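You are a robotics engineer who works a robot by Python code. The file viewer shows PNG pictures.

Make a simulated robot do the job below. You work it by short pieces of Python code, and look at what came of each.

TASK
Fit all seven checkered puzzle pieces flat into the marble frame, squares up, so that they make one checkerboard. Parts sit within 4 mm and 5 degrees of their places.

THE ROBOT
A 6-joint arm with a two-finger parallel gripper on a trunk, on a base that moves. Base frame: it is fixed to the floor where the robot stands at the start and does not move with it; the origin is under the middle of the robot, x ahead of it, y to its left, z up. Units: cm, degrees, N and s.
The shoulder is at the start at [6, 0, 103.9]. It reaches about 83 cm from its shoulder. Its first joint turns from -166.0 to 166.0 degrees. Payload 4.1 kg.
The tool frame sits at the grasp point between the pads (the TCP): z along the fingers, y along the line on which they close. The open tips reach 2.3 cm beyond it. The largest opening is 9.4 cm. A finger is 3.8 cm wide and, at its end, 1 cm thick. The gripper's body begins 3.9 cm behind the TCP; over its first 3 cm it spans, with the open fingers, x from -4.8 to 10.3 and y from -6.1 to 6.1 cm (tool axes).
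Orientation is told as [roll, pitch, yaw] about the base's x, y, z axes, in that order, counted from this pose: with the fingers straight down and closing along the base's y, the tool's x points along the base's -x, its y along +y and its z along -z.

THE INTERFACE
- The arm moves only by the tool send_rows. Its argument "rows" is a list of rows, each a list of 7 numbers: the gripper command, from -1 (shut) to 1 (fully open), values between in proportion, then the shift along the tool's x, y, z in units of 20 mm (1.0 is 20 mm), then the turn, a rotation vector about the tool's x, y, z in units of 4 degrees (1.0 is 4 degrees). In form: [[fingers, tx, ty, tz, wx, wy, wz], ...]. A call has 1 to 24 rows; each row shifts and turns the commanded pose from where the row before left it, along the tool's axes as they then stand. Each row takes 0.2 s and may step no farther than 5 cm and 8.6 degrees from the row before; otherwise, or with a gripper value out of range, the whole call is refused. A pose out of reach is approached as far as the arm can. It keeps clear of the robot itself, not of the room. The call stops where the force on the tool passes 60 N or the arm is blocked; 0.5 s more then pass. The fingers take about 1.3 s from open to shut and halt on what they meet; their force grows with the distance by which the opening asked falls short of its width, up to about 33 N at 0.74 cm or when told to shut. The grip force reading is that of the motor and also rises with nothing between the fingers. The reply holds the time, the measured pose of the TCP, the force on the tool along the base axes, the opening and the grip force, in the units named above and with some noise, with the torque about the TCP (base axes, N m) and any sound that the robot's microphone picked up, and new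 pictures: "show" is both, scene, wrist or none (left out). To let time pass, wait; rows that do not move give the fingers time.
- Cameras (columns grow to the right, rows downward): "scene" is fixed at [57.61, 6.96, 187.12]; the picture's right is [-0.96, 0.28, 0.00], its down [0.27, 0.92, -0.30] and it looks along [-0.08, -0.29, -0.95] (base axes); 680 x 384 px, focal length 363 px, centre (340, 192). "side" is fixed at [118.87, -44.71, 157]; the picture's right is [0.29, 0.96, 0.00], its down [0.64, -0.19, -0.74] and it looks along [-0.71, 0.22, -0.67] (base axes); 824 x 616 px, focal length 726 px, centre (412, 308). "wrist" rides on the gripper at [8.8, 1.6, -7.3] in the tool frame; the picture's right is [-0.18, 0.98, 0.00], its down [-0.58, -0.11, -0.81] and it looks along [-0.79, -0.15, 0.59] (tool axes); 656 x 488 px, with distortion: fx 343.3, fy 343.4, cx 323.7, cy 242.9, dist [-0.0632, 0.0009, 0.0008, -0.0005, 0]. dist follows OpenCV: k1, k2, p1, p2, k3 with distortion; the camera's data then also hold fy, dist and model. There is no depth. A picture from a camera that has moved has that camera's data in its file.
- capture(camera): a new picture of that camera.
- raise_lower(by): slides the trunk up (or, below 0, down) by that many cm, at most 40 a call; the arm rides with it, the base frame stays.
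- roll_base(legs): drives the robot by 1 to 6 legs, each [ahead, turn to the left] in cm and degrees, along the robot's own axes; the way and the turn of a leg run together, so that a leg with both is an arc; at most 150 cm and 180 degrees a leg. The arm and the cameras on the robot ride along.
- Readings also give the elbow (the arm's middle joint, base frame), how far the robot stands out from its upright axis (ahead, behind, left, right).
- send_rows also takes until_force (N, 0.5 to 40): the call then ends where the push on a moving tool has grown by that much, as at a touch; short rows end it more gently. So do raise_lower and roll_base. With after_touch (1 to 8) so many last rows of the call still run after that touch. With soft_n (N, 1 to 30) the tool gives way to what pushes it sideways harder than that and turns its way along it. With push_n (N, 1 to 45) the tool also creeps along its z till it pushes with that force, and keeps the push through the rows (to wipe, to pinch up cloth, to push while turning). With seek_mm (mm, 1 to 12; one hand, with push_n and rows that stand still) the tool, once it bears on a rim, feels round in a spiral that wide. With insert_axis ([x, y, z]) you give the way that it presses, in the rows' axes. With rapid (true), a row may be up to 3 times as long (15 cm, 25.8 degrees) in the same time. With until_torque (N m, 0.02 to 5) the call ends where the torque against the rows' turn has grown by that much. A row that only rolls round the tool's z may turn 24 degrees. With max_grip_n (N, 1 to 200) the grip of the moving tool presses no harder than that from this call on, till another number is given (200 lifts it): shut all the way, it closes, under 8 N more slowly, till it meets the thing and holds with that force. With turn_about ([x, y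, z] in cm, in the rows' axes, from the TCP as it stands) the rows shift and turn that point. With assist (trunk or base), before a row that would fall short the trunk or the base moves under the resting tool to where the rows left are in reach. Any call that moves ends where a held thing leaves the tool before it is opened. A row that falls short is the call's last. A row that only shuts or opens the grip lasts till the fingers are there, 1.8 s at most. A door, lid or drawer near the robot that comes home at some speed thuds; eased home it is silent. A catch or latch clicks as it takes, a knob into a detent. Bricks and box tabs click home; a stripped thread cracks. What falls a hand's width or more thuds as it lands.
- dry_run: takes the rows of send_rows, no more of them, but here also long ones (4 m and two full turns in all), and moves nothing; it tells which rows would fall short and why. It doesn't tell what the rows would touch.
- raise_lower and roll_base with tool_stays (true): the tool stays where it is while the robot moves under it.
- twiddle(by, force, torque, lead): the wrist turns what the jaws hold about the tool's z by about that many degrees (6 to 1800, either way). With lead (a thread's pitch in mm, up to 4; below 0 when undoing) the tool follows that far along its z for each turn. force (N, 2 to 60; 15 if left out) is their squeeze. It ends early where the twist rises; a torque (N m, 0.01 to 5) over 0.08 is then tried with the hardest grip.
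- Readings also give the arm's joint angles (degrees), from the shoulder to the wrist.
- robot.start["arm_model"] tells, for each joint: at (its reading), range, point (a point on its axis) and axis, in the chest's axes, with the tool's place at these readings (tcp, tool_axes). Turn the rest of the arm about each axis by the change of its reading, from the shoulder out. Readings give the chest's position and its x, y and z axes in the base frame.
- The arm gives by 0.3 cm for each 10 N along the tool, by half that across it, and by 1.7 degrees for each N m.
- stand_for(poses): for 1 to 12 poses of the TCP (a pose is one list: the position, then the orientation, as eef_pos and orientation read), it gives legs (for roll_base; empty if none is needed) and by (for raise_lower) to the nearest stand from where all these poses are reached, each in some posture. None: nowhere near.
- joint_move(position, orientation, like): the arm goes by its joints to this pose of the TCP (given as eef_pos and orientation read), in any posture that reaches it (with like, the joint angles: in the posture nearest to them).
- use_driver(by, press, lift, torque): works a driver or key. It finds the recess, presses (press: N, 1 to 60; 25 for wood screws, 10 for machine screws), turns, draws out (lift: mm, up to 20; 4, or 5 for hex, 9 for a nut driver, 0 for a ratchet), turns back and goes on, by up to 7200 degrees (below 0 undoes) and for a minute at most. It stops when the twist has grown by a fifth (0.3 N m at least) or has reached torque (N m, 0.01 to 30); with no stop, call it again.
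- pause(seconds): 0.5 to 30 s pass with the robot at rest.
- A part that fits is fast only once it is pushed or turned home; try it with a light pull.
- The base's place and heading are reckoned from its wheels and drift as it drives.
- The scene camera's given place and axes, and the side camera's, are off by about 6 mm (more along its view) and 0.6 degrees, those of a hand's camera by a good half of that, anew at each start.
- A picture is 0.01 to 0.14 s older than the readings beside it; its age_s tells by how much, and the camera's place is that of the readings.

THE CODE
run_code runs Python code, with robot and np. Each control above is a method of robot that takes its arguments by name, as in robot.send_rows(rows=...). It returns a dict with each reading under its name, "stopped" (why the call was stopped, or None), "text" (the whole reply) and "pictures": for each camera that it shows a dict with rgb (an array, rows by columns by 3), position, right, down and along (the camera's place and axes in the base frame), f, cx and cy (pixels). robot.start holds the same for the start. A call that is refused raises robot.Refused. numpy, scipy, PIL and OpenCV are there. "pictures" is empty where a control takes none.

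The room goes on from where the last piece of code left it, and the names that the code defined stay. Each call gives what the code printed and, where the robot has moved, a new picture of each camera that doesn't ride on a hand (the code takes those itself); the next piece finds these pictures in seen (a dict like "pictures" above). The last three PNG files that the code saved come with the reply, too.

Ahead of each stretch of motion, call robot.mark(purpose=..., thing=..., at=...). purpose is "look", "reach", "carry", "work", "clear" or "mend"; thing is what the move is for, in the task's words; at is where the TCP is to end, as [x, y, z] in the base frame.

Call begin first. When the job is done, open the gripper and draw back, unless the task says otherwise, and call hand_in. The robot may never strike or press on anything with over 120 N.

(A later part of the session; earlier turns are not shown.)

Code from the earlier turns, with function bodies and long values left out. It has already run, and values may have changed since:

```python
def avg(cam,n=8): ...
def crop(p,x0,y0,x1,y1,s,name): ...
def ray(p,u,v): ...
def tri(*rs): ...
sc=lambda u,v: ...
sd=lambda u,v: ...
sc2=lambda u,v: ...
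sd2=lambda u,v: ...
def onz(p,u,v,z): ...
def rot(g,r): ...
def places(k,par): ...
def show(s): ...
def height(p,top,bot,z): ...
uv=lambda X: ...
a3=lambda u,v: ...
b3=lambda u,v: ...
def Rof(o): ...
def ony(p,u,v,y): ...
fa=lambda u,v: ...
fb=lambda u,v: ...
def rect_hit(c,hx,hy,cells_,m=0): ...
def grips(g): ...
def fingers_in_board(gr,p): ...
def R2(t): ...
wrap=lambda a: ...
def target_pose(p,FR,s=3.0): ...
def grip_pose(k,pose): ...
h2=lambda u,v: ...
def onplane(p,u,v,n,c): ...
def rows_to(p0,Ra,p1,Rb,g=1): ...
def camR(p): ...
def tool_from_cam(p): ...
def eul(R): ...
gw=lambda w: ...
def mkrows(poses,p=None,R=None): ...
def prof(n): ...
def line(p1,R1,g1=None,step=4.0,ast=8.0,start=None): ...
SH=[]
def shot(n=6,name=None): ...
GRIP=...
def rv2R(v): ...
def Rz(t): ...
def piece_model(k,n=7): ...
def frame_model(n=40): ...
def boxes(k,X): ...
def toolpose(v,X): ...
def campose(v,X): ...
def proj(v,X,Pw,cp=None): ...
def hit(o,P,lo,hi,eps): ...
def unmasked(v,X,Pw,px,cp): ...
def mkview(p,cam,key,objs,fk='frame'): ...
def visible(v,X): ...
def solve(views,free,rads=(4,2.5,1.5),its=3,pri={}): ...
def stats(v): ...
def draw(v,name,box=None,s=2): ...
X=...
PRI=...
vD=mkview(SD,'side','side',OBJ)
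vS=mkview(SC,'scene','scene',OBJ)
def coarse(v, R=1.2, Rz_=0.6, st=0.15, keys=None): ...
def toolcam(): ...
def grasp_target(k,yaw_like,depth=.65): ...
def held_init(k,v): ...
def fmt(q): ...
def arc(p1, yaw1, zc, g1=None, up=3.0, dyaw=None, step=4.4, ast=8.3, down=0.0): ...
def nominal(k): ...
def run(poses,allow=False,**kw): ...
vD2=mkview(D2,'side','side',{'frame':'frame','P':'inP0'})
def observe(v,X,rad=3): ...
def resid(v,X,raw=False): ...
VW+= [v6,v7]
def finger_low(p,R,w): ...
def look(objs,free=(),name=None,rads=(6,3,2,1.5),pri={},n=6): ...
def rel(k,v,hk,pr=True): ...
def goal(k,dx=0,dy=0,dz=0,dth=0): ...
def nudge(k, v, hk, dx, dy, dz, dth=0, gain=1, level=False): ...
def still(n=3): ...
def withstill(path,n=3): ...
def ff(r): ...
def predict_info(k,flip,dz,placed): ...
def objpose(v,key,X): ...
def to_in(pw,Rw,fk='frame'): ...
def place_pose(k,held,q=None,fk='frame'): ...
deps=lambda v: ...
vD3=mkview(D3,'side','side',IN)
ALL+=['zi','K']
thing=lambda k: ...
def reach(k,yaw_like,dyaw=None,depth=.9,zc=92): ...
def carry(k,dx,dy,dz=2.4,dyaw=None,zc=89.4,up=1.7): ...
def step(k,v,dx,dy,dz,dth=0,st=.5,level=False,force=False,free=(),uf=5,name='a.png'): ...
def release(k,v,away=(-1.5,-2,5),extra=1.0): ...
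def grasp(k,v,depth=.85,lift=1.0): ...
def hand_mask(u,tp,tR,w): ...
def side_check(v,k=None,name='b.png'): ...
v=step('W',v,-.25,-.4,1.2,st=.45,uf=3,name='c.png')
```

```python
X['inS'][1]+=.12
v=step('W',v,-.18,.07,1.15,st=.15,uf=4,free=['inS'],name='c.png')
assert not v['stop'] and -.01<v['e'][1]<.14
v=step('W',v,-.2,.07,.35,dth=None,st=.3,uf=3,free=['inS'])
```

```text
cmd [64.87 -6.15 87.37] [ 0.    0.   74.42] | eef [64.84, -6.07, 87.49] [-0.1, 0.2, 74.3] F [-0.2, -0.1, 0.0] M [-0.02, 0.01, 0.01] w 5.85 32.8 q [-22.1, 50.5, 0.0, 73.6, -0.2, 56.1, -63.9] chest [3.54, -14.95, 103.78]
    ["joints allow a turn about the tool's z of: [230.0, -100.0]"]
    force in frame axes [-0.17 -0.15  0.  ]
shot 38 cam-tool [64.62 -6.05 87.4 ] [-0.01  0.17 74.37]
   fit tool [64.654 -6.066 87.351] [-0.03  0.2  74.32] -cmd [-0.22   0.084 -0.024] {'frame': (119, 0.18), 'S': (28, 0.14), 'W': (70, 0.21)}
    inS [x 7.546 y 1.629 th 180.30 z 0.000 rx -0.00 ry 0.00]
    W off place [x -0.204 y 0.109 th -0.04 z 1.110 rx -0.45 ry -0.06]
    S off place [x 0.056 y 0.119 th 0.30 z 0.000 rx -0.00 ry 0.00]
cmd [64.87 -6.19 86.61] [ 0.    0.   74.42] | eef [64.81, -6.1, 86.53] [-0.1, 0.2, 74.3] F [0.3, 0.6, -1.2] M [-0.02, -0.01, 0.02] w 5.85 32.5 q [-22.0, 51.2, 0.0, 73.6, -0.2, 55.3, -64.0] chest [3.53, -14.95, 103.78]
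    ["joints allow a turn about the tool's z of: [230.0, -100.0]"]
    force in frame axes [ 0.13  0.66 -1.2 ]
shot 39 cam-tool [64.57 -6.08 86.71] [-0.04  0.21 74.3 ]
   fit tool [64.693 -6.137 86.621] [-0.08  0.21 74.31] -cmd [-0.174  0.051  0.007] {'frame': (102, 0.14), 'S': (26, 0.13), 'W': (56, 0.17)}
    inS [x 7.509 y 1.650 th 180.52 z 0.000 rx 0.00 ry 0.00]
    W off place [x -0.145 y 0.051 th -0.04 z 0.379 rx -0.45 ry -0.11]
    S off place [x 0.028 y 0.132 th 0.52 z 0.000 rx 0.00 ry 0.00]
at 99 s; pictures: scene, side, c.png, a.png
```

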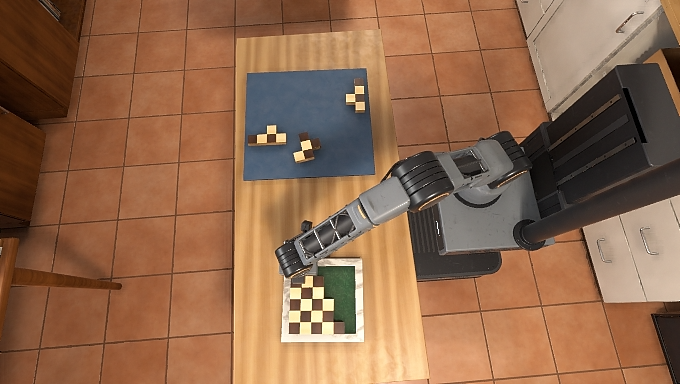

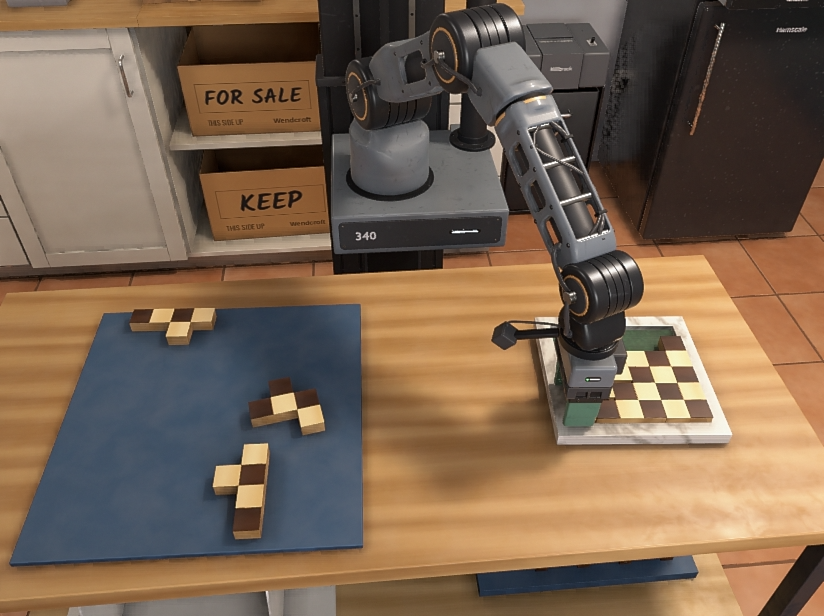

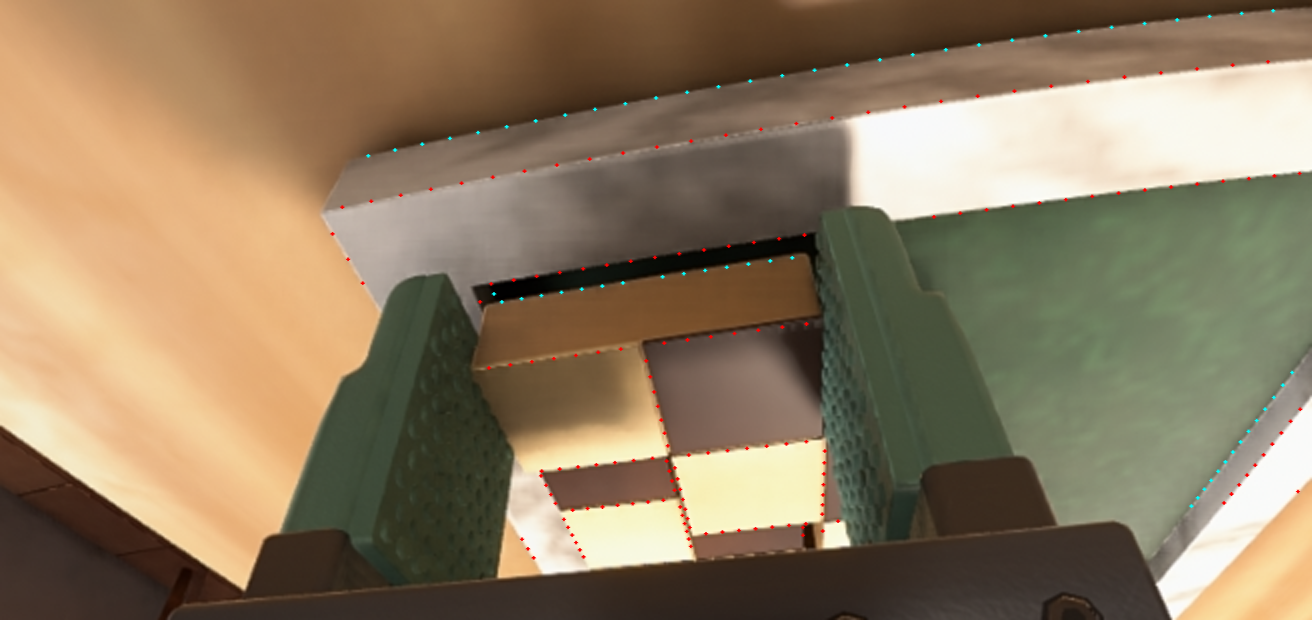

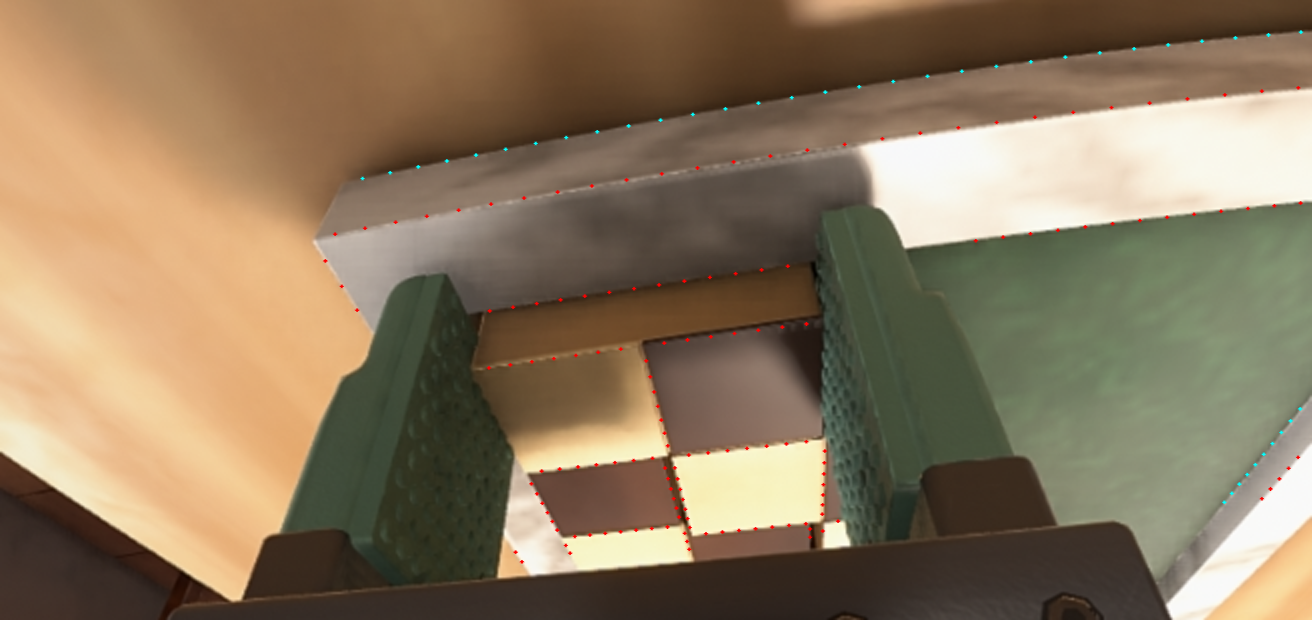

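```python
X['inS']=goal('S',.045,.09)
v=step('W',v,.06,.14,.15,dth=None,st=.15,force=True)
```

```text
cmd [65.09 -6.16 86.39] [ 0.    0.   74.42] | eef [64.88, -6.28, 86.25] [-0.1, 0.2, 74.3] F [0.1, -0.4, -0.8] M [0.0, -0.03, 0.01] w 5.85 32.7 q [-22.0, 51.7, 0.0, 73.2, -0.2, 55.2, -64.0] chest [3.53, -14.95, 103.78]
    ['mean force: [-0.01, -0.26, -0.41]', "joints allow a turn about the tool's z of: [230.0, -100.0]"]
    force in frame axes [ 0.06 -0.25 -0.41]
shot 40 cam-tool [64.82 -6.12 86.24] [ 0.02  0.2  74.19]
   fit tool [64.795 -6.076 86.31 ] [ 0.01  0.22 74.3 ] -cmd [-0.294  0.081 -0.075] {'frame': (95, 0.11), 'S': (26, 0.49), 'W': (56, 0.16)}
    W off place [x -0.066 y 0.136 th -0.05 z 0.070 rx -0.46 ry -0.02]
at 100 s; pictures: scene, side, a.png
```

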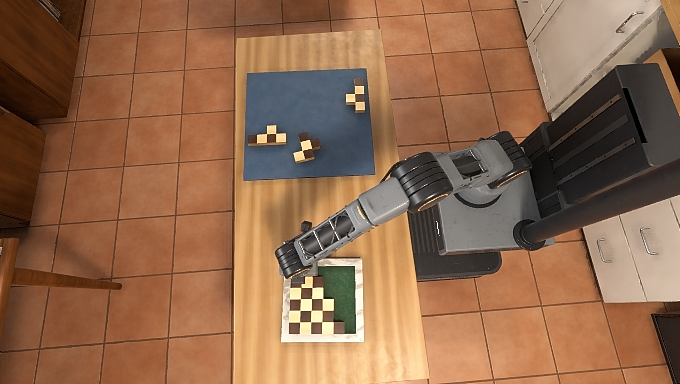

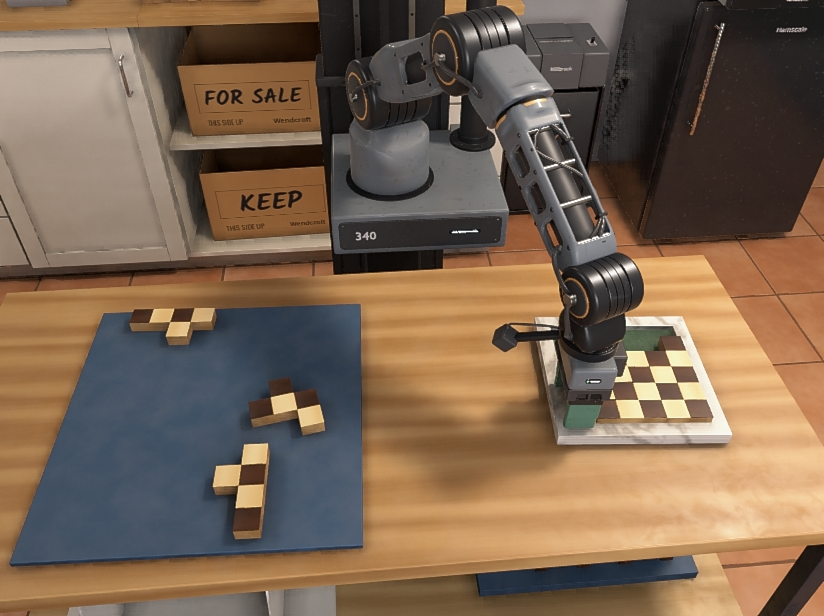

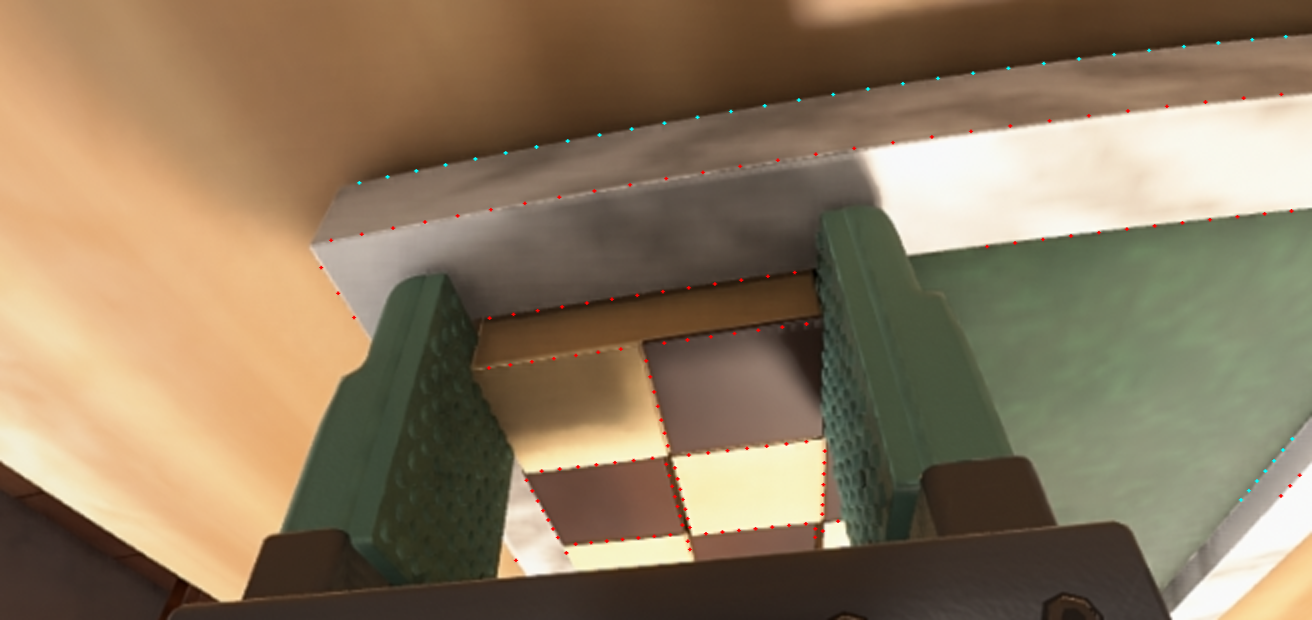

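```python
v=step('W',v,.06,.15,None,dth=None,st=.15,force=True,name='c.png')
assert not v['stop'] and v['e'][0]>0
v=release('W',v,away=(-3,-1,6)); side_check(v);
```

```text
cmd [65.21 -6.18 86.39] [ 0.    0.   74.42] | eef [64.97, -6.09, 86.29] [0.0, 0.2, 74.3] F [-0.3, 1.1, -0.3] M [-0.04, 0.05, 0.03] w 5.85 32.7 q [-22.0, 51.9, 0.0, 72.8, -0.1, 55.4, -64.0] chest [3.53, -14.95, 103.78]
    ['mean force: [-1.04, 0.41, -0.47]', "joints allow a turn about the tool's z of: [230.0, -100.0]"]
    force in frame axes [-1.11  0.11 -0.47]
shot 41 cam-tool [64.83 -6.02 86.35] [-0.03  0.27 74.3 ]
   fit tool [64.895 -6.083 86.284] [ 0.07  0.26 74.34] -cmd [-0.318  0.095 -0.101] {'frame': (94, 0.13), 'S': (26, 0.59), 'W': (56, 0.15)}
    W off place [x 0.029 y 0.155 th -0.02 z 0.045 rx -0.50 ry 0.04]
cmd [62.21 -7.18 92.39] [ 0.    0.   74.42] | eef [61.85, -7.14, 92.51] [-0.1, 0.1, 74.3] F [1.0, -0.1, -0.6] M [0.0, 0.02, 0.03] w 6.96 0.0 q [-21.5, 40.2, 0.0, 82.5, -0.1, 57.4, -64.6] chest [3.55, -14.95, 103.78]
    ["joints allow a turn about the tool's z of: [230.0, -100.0]"]
shot 42 cam-tool [61.67 -7.07 92.56] [-0.11  0.15 74.26]
   fit tool [61.733 -7.155 92.518] [-0.08  0.15 74.3 ] -cmd [-0.48   0.024  0.133] {'frame': (186, 0.12), 'P': (22, 0.08), 'S': (69, 0.09), 'Fb': (31, 0.09), 'W': (109, 0.25)}
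    inP [x 7.558 y 7.572 th 180.02 z 0.000 rx -0.01 ry 0.00]
    inS [x 7.537 y 1.627 th 180.00 z 0.000 rx -0.00 ry -0.00]
    inFb [x -4.398 y 7.577 th 0.09 z 0.000 rx -0.00 ry 0.00]
    inW [x 7.541 y -7.347 th 90.29 z -0.000 rx -0.01 ry -0.00]
    P off place [x 0.059 y 0.071 th 0.02 z 0.000 rx -0.01 ry 0.00]
    S off place [x 0.037 y 0.127 th 0.00 z 0.000 rx -0.00 ry -0.00]
    Fb off place [x 0.106 y 0.081 th 0.09 z 0.000 rx -0.00 ry 0.00]
    W off place [x 0.029 y 0.134 th 0.29 z -0.001 rx -0.01 ry -0.00]
  side {'frame': (205, 0.1), 'P': (71, 0.11), 'S': (87, 0.14), 'Fb': (86, 0.12), 'W': (86, 0.12)}
    P off place [x 0.028 y 0.070 th 0.24 z 0.000 rx -0.00 ry 0.00]
    S off place [x 0.018 y 0.108 th 0.25 z 0.000 rx -0.00 ry -0.00]
    Fb off place [x 0.053 y 0.072 th -0.19 z 0.000 rx -0.00 ry 0.00]
    W off place [x 0.000 y 0.110 th 0.39 z -0.000 rx -0.01 ry -0.00]
at 103 s; pictures: scene, side, c.png, a.png, b.png
```

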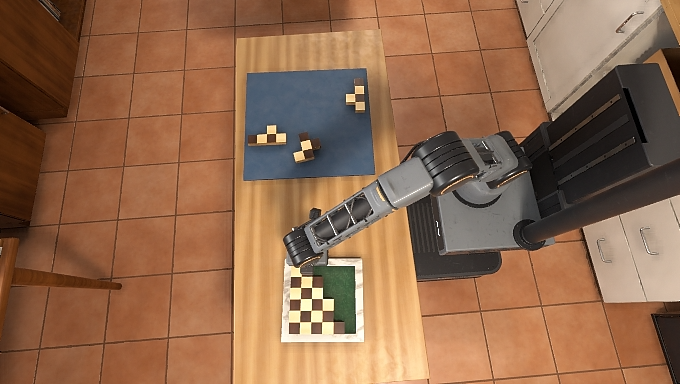

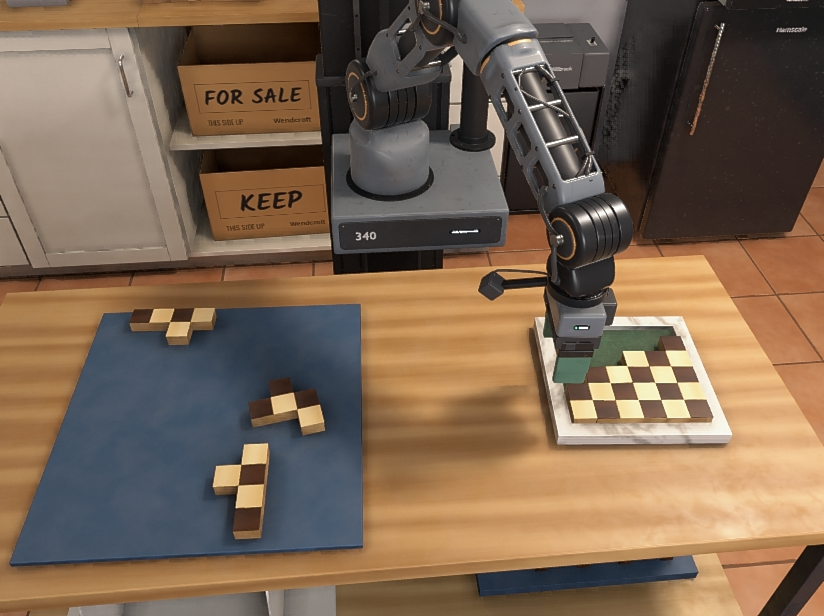

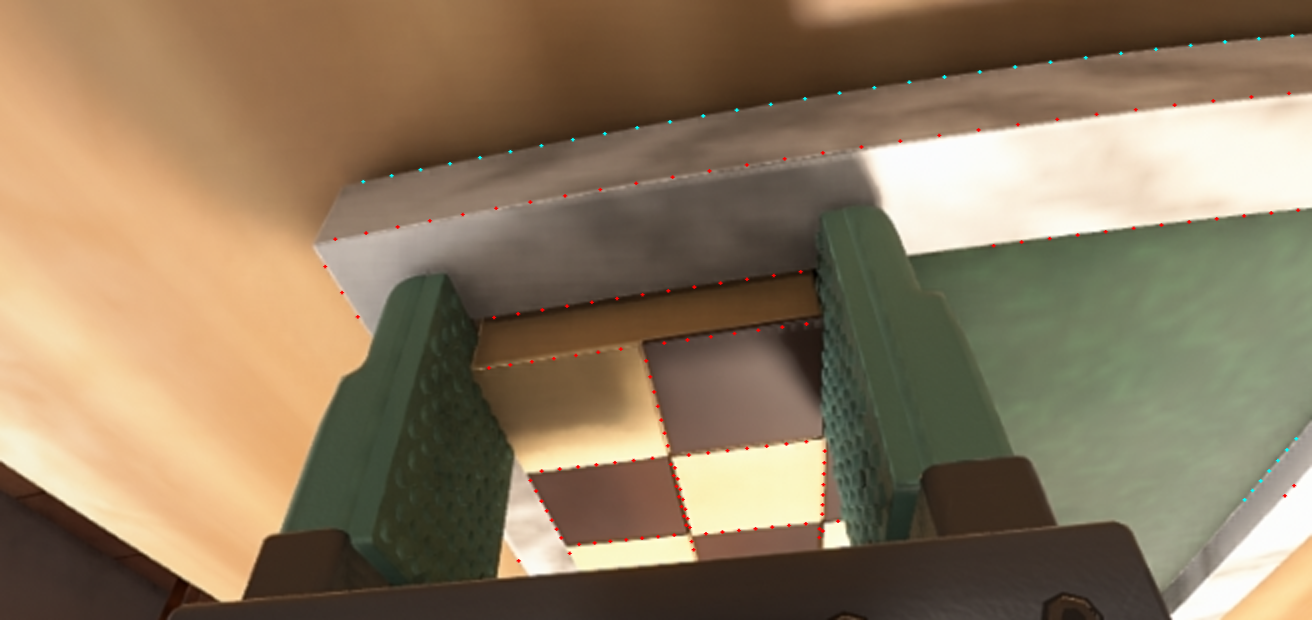

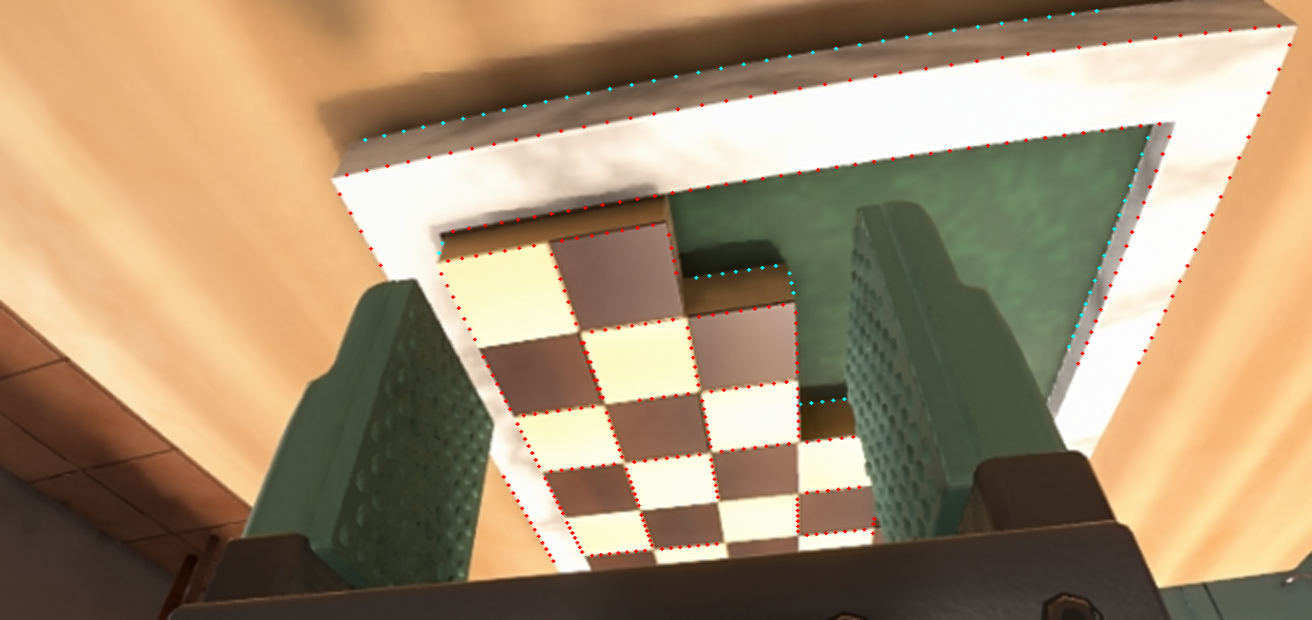

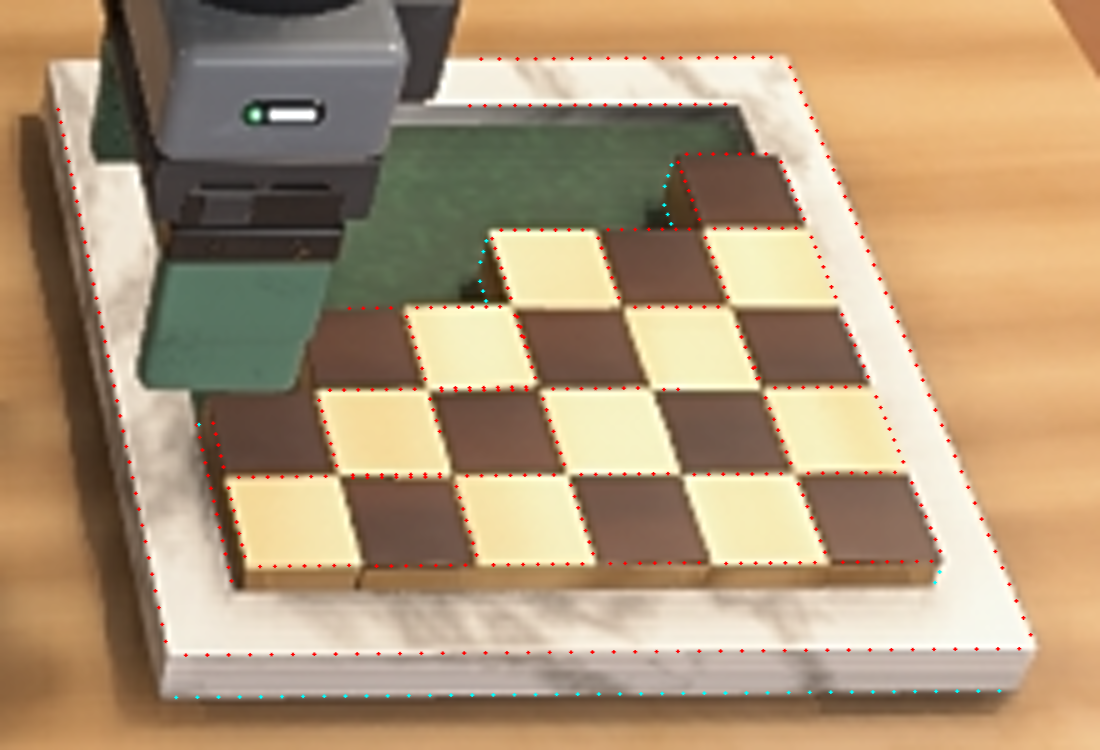

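```python
def refit(extra):
    VA_=VW+[SH[i]['v'] for i in (8,12,13,15)]; fr=[]
    for i,tag in extra:
        u=dict(SH[i]['v']); o={}
        for k,key in u['objs'].items():
            if key.startswith('in') and k!='P':
                nk=key+'_'+tag
                if nk not in X: X[nk]=INIT.get(nk,X[key]).copy(); PRI[nk]=(X[nk].copy(),np.array([.05,.05,.004,.002,.0005,.0005]))
                key=nk
            o[k]=key
            if key!='frame': fr.append(key)
        u['objs']=o; VA_.append(u)
    s_=solve([vD,vS,vD2,vD3]+VA_,ALL+[u['key'] for u in VA_]+['inP0','inP','heldP1']+fr,rads=(2,1.5,1.2),its=2)
    for k in ('he','K','zt','zi','pd','pe','fd','frame','b_wrist'): print(k,X[k].round(4),s_[k].round(3))
    for key in dict.fromkeys(fr):
        if key.startswith('in'): print(key,end=''); rel(key[2:].split('_')[0],VA_[-1],key)
        else: print(key,fmt(X[key]))
INIT={'inS_a':goal('S',.05,-.1)}
refit([(19,'a'),(21,'a'),(23,'a'),(28,'a'),(32,'a'),(36,'a'),(41,'b'),(42,'b')])
GRIP['Ya']=(0,3,(0,2.1))
v=reach('Ya',75,depth=.83)
v=grasp('Ya',v,depth=.83)
```

```text
he [-0.6889 -0.1168  0.3302  0.0006 -0.0029 -0.0027] [0.024 0.011 0.005 0.001 0.002 0.001]
K [-0.244   0.0235 -0.8001] [0.432 0.344 0.641]
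zt [84.4008] [0.035]
zi [1.0249] [0.015]
pd [3.0006 0.0284 1.7256] [0.002 0.003 0.011]
pe [ 0.0449  0.0217  0.0227 -0.0246  0.0327 -0.0222  0.0381  0.0305  0.0219 -0.0109] [0.009 0.009 0.006 0.003 0.006 0.006 0.015 0.017 0.013 0.012]
fd [18.0254 22.0741  0.7791  1.7192] [0.033 0.024 0.017 0.032]
frame [61.3245  3.4838 -0.2737 83.7892] [0.018 0.018 0.001 0.028]
b_wrist [0.0882] [0.034]
inP    P off place [x 0.042 y 0.043 th 0.08 z 0.000 rx -0.01 ry 0.00]
heldS [x -3.866 y 1.493 th -90.00 z -1.352 rx -0.02 ry -0.18]
inS_a    S off place [x 0.047 y -0.108 th 0.03 z 0.000 rx -0.00 ry -0.00]
heldFb [x 0.952 y -0.002 th -0.02 z -1.369 rx 0.01 ry 0.30]
inFb_a    Fb off place [x 0.118 y 0.044 th -0.03 z 0.000 rx -0.00 ry 0.00]
heldW [x 0.897 y -1.500 th 0.02 z -1.433 rx -0.04 ry 0.24]
inS_b    S off place [x 0.029 y 0.111 th 0.03 z 0.000 rx -0.00 ry -0.00]
inFb_b    Fb off place [x 0.103 y 0.064 th 0.07 z 0.000 rx -0.00 ry 0.00]
inW_b    W off place [x 0.027 y 0.115 th 0.35 z -0.001 rx -0.01 ry -0.00]
grasp [ 32.41 -58.11  85.87] 75.35
16 every row is in reach
cmd [ 32.41 -58.11  88.27] [ 0.    0.   75.35] | eef [32.11, -58.53, 88.23] [-0.1, -0.1, 75.4] F [0.1, -1.1, -0.4] M [0.0, 0.01, -0.01] w 4.34 0.1 q [49.9, 36.4, 0.0, 97.8, 0.3, 45.9, -137.4] chest [3.52, -14.97, 103.79]
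    ["joints allow a turn about the tool's z of: [310.0, -30.0]"]
shot 43 cam-tool [ 32.03 -58.41  88.21] [-0.19 -0.14 75.5 ]
   fit tool [ 32.075 -58.446  88.224] [-0.14 -0.12 75.46] -cmd [-0.336 -0.334 -0.047] {'Ya': (84, 0.3)}
    matYa [ 31.868 -60.21   -0.259]
shot 44 cam-tool [ 32.44 -58.12  85.79] [-0.11 -0.01 75.44]
   fit tool [ 32.515 -58.183  85.854] [-0.05  0.07 75.43] -cmd [-0.095 -0.137 -0.017] {'Ya': (92, 0.34)}
expected [x -2.123 y -0.000 th -90.00 z -1.456 rx 0.00 ry 0.00]
cmd [ 32.61 -58.05  85.87] [ 0.    0.   75.14] | eef [32.55, -58.2, 86.0] [0.0, 0.0, 75.5] F [0.4, -0.8, 0.2] M [-0.02, 0.01, 0.0] w 2.84 33.0 q [49.2, 38.9, 0.0, 98.1, 0.1, 42.9, -136.6] chest [3.53, -14.97, 103.78]
    ['mean force: [-0.04, -0.01, -0.13]', "joints allow a turn about the tool's z of: [310.0, -30.0]"]
cmd [ 32.61 -58.05  86.87] [ 0.    0.   75.14] | eef [32.62, -58.17, 87.08] [0.0, -0.1, 75.5] F [0.0, 0.4, -0.5] M [0.03, 0.04, 0.0] w 2.84 33.3 q [49.3, 37.8, 0.0, 98.1, 0.1, 44.1, -136.6] chest [3.53, -14.97, 103.78]
    ["joints allow a turn about the tool's z of: [310.0, -30.0]"]
shot 45 cam-tool [ 32.49 -58.21  86.98] [-0.21 -0.06 75.4 ]
   fit tool [ 32.557 -58.188  87.028] [-0.1  -0.08 75.45] -cmd [-0.053 -0.142  0.157] {'Ya': (52, 0.34)}
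    heldYa [x -2.125 y -0.001 th -90.02 z -1.459 rx 0.01 ry -0.18]
at 109 s; pictures: scene, side, a.png
```

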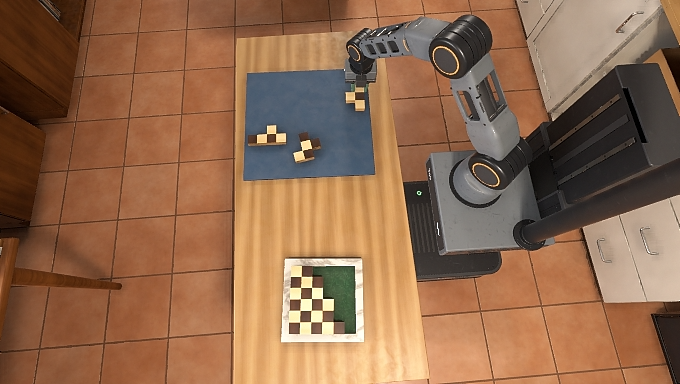

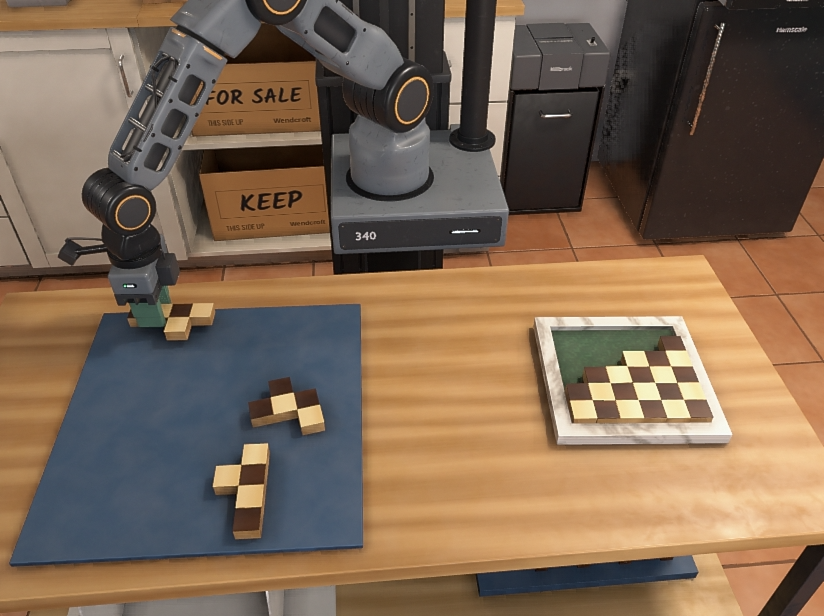

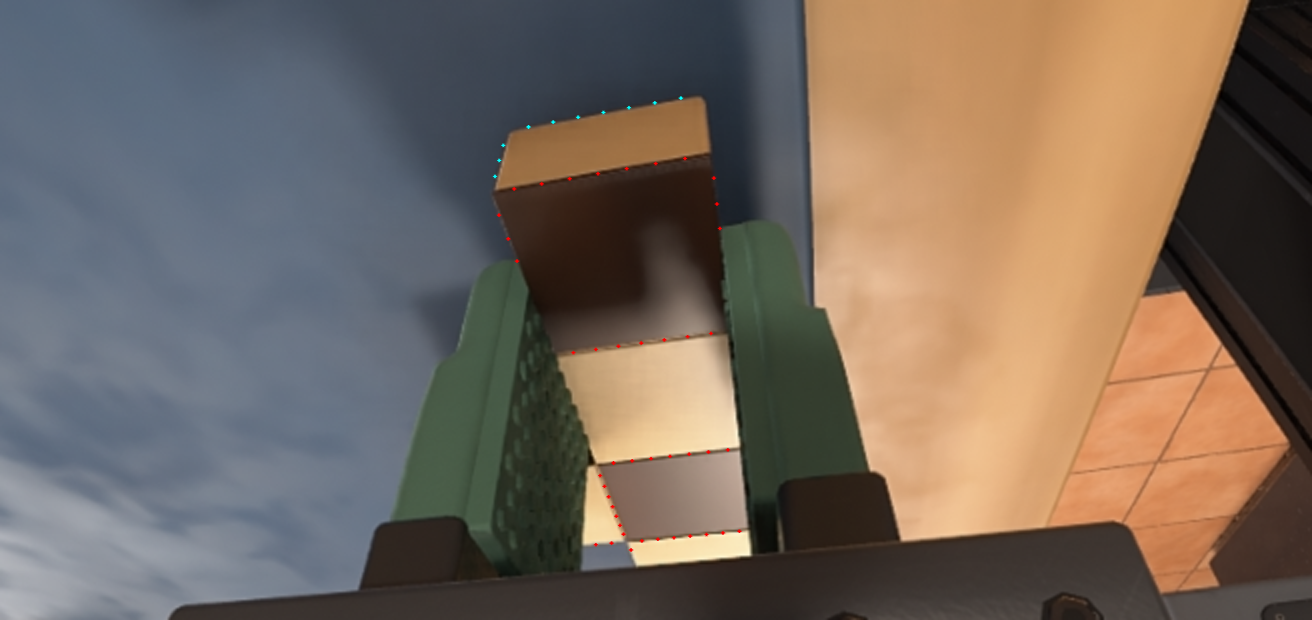

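```python
for k in ('S','Fb','W'): X['in'+k]=X['in'+k+'_b'].copy()
v=carry('Ya',-.1,-.4,dz=2.4)
v=step('Ya',v,-.08,-.3,1.3,st=.45,uf=3,name='c.png'); side_check(v,'Ya');
```

```text
22 -0.8059087674495231 every row is in reach
cmd [54.07  5.76 88.67] [ 0.    0.   74.34] | eef [53.62, 5.81, 88.49] [0.0, 0.1, 74.9] F [0.3, 0.0, 0.3] M [0.0, -0.01, -0.02] w 2.84 32.5 q [-38.2, 38.0, 0.0, 94.3, -0.2, 47.8, -48.3] chest [3.53, -14.95, 103.78]
    ["joints allow a turn about the tool's z of: [220.0, -120.0]"]
shot 46 cam-tool [53.43  5.99 88.5 ] [-0.18  0.16 74.85]
   fit tool [53.555  5.93  88.509] [-0.06  0.15 74.89] -cmd [-0.512  0.175 -0.165] {'frame': (33, 0.18), 'P': (46, 0.15), 'S': (41, 0.59), 'Fb': (24, 0.37), 'W': (44, 0.57), 'Ya': (52, 0.26)}
    heldYa [x -2.124 y -0.004 th -90.01 z -1.467 rx 0.00 ry -0.15]
    Ya off place [x -0.663 y -0.367 th 0.57 z 2.233 rx -0.00 ry -0.06]
cmd [54.62  5.67 87.74] [ 0.    0.   73.77] | eef [54.22, 5.54, 87.62] [0.0, 0.3, 74.1] F [-1.2, 0.9, -0.6] M [0.0, 0.05, 0.14] w 2.84 33.1 q [-37.6, 39.8, 0.0, 92.8, -0.1, 47.5, -48.3] chest [3.51, -14.94, 103.78]
    ["joints allow a turn about the tool's z of: [220.0, -120.0]"]
    force in frame axes [-1.4   0.54 -0.6 ]
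shot 47 cam-tool [54.15  5.67 87.6 ] [ 0.04  0.28 74.2 ]
   fit tool [54.23   5.672 87.659] [-0.01  0.26 74.16] -cmd [-0.392 -0.003 -0.081] {'frame': (27, 0.23), 'P': (37, 0.16), 'S': (45, 0.77), 'Fb': (15, 0.27), 'W': (48, 0.53), 'Ya': (53, 0.26)}
    Ya off place [x 0.091 y -0.443 th -0.17 z 1.377 rx -0.11 ry -0.01]
  side {'frame': (226, 0.09), 'P': (65, 0.09), 'S': (86, 0.17), 'Fb': (70, 0.09), 'W': (113, 0.13), 'Ya': (76, 0.12)}
    P off place [x 0.071 y 0.055 th 0.05 z 0.000 rx -0.00 ry 0.01]
    S off place [x 0.053 y 0.097 th 0.12 z 0.000 rx -0.00 ry -0.01]
    Fb off place [x 0.115 y 0.065 th -0.14 z 0.000 rx -0.00 ry 0.00]
    W off place [x 0.028 y 0.104 th 0.40 z -0.001 rx -0.01 ry -0.00]
    Ya off place [x 0.185 y -0.415 th -0.25 z 1.377 rx -0.11 ry -0.01]
at 115 s; pictures: scene, side, a.png, c.png, b.png
```

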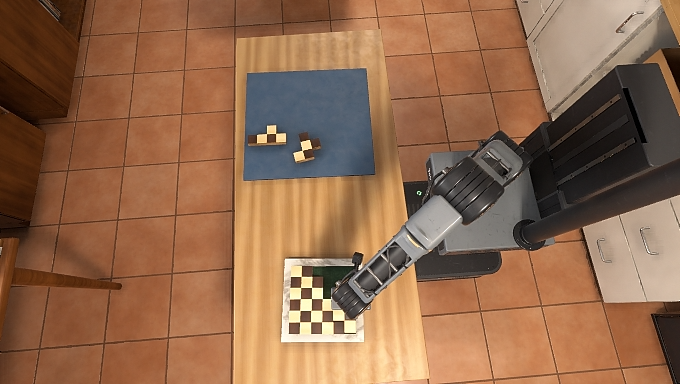

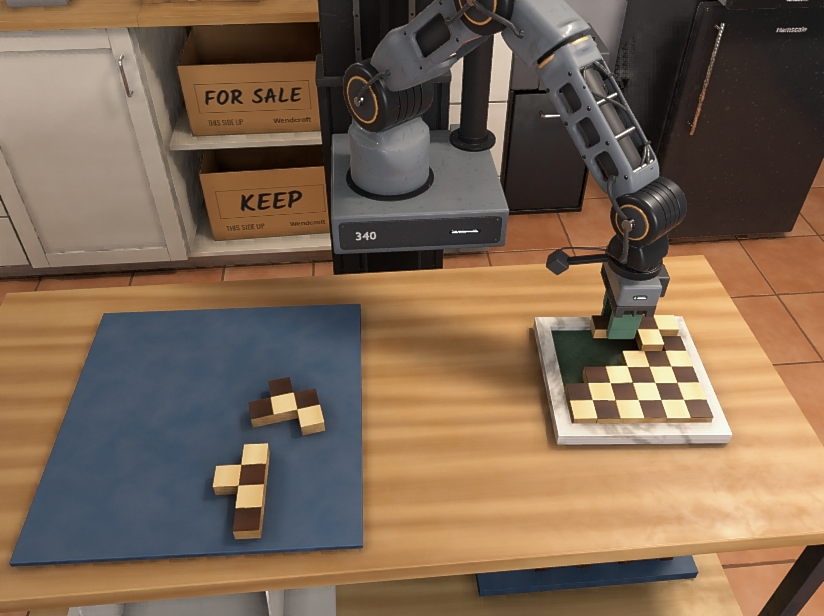

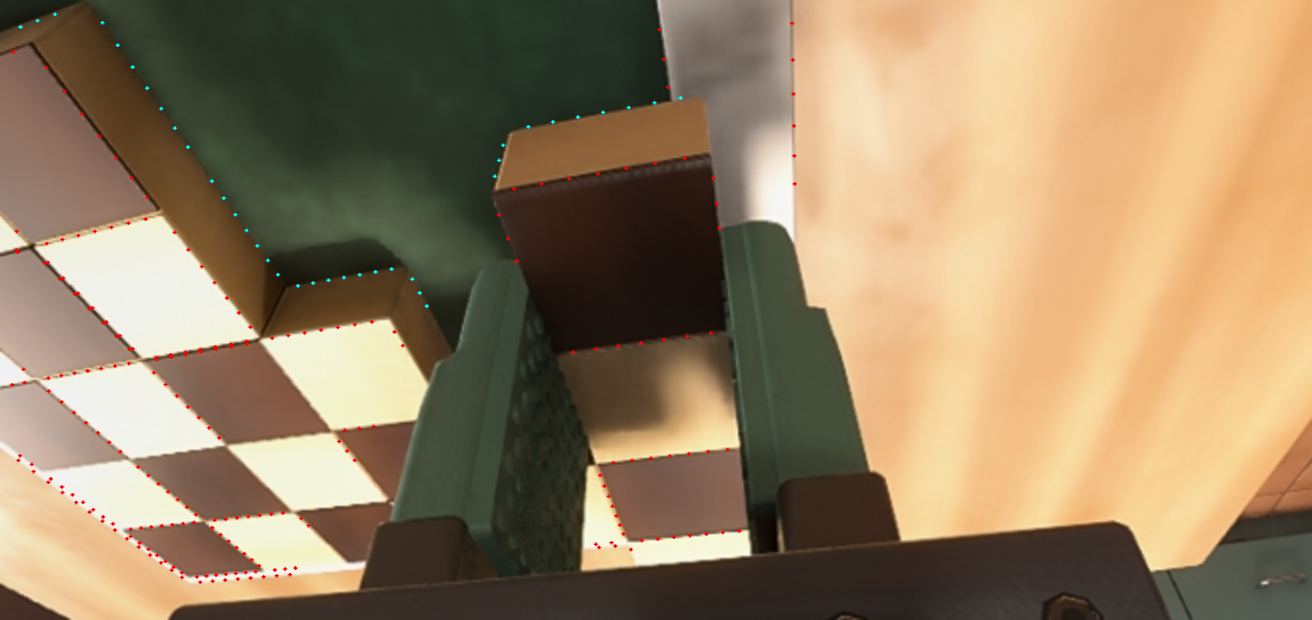

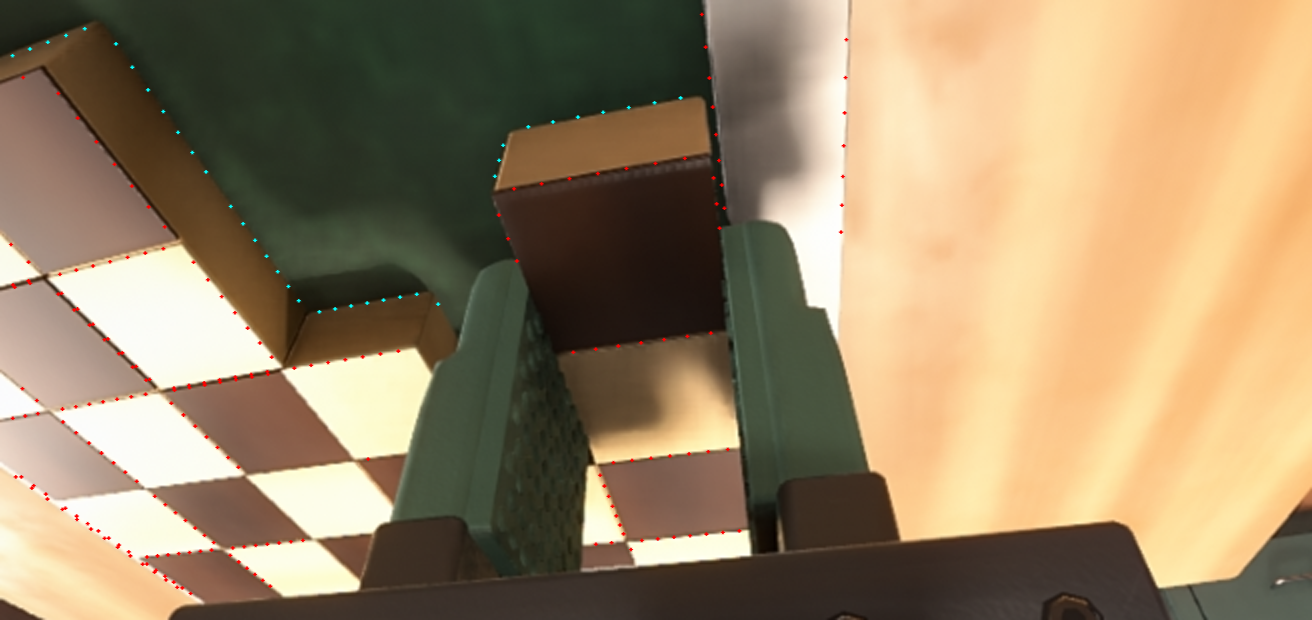

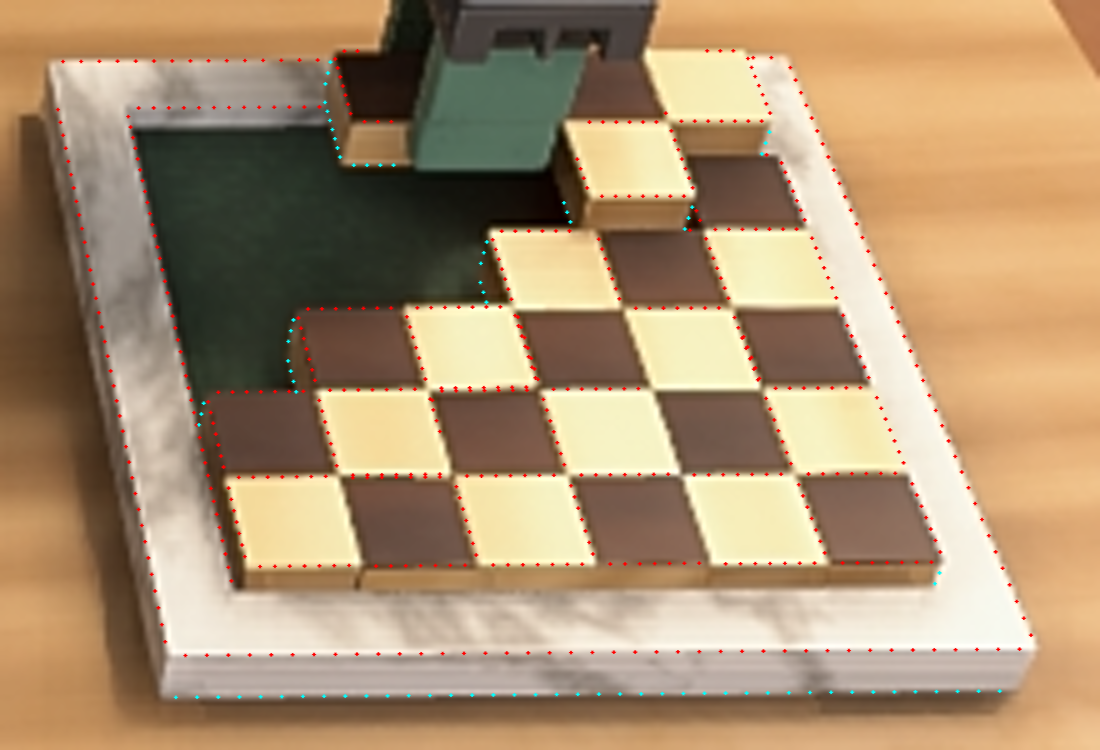

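```python
v=step('Ya',v,.05,-.25,.4,dth=.08,st=.3,uf=3); side_check(v,'Ya');
```

```text
STOPPED stopped in row 4: the force on the tool changed by as much as was asked; the commanded pose now lies on the row's line, as far along as the tool got
cmd [54.53  5.6  87.19] [ 0.1  0.2 74.5] | eef [54.53, 5.6, 87.19] [0.1, 0.2, 74.5] F [-0.9, 0.3, -0.1] M [-0.01, 0.0, 0.05] w 2.84 33.6 q [-37.6, 40.5, 0.0, 92.6, 0.0, 47.2, -48.7] chest [3.53, -14.95, 103.78]
    ["joints allow a turn about the tool's z of: [220.0, -120.0]", "stopped in row 4: the force on the tool changed by as much as was asked; the commanded pose now lies on the row's line, as far along as the tool got"]
    force in frame axes [-0.95  0.05 -0.1 ]
shot 48 cam-tool [54.29  5.64 87.26] [ 0.09  0.12 74.39]
   fit tool [54.299  5.706 87.219] [ 0.18  0.13 74.45] -cmd [-0.231  0.106  0.029] {'frame': (9, 0.14), 'P': (36, 0.24), 'S': (40, 0.41), 'Fb': (14, 0.57), 'W': (38, 0.36), 'Ya': (54, 0.26)}
    Ya off place [x 0.129 y -0.385 th 0.12 z 0.942 rx 0.01 ry 0.18]
  side {'frame': (230, 0.09), 'P': (65, 0.12), 'S': (85, 0.17), 'Fb': (66, 0.09), 'W': (112, 0.13), 'Ya': (69, 0.12)}
    P off place [x 0.064 y 0.055 th 0.11 z 0.000 rx -0.00 ry 0.00]
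    S off place [x 0.055 y 0.097 th 0.09 z 0.000 rx -0.00 ry -0.01]
    Fb off place [x 0.119 y 0.060 th -0.10 z 0.000 rx -0.00 ry 0.00]
    W off place [x 0.029 y 0.105 th 0.41 z -0.001 rx -0.01 ry -0.00]
    Ya off place [x 0.229 y -0.345 th 0.05 z 0.942 rx 0.01 ry 0.18]
at 117 s; pictures: scene, side, a.png, b.png
```

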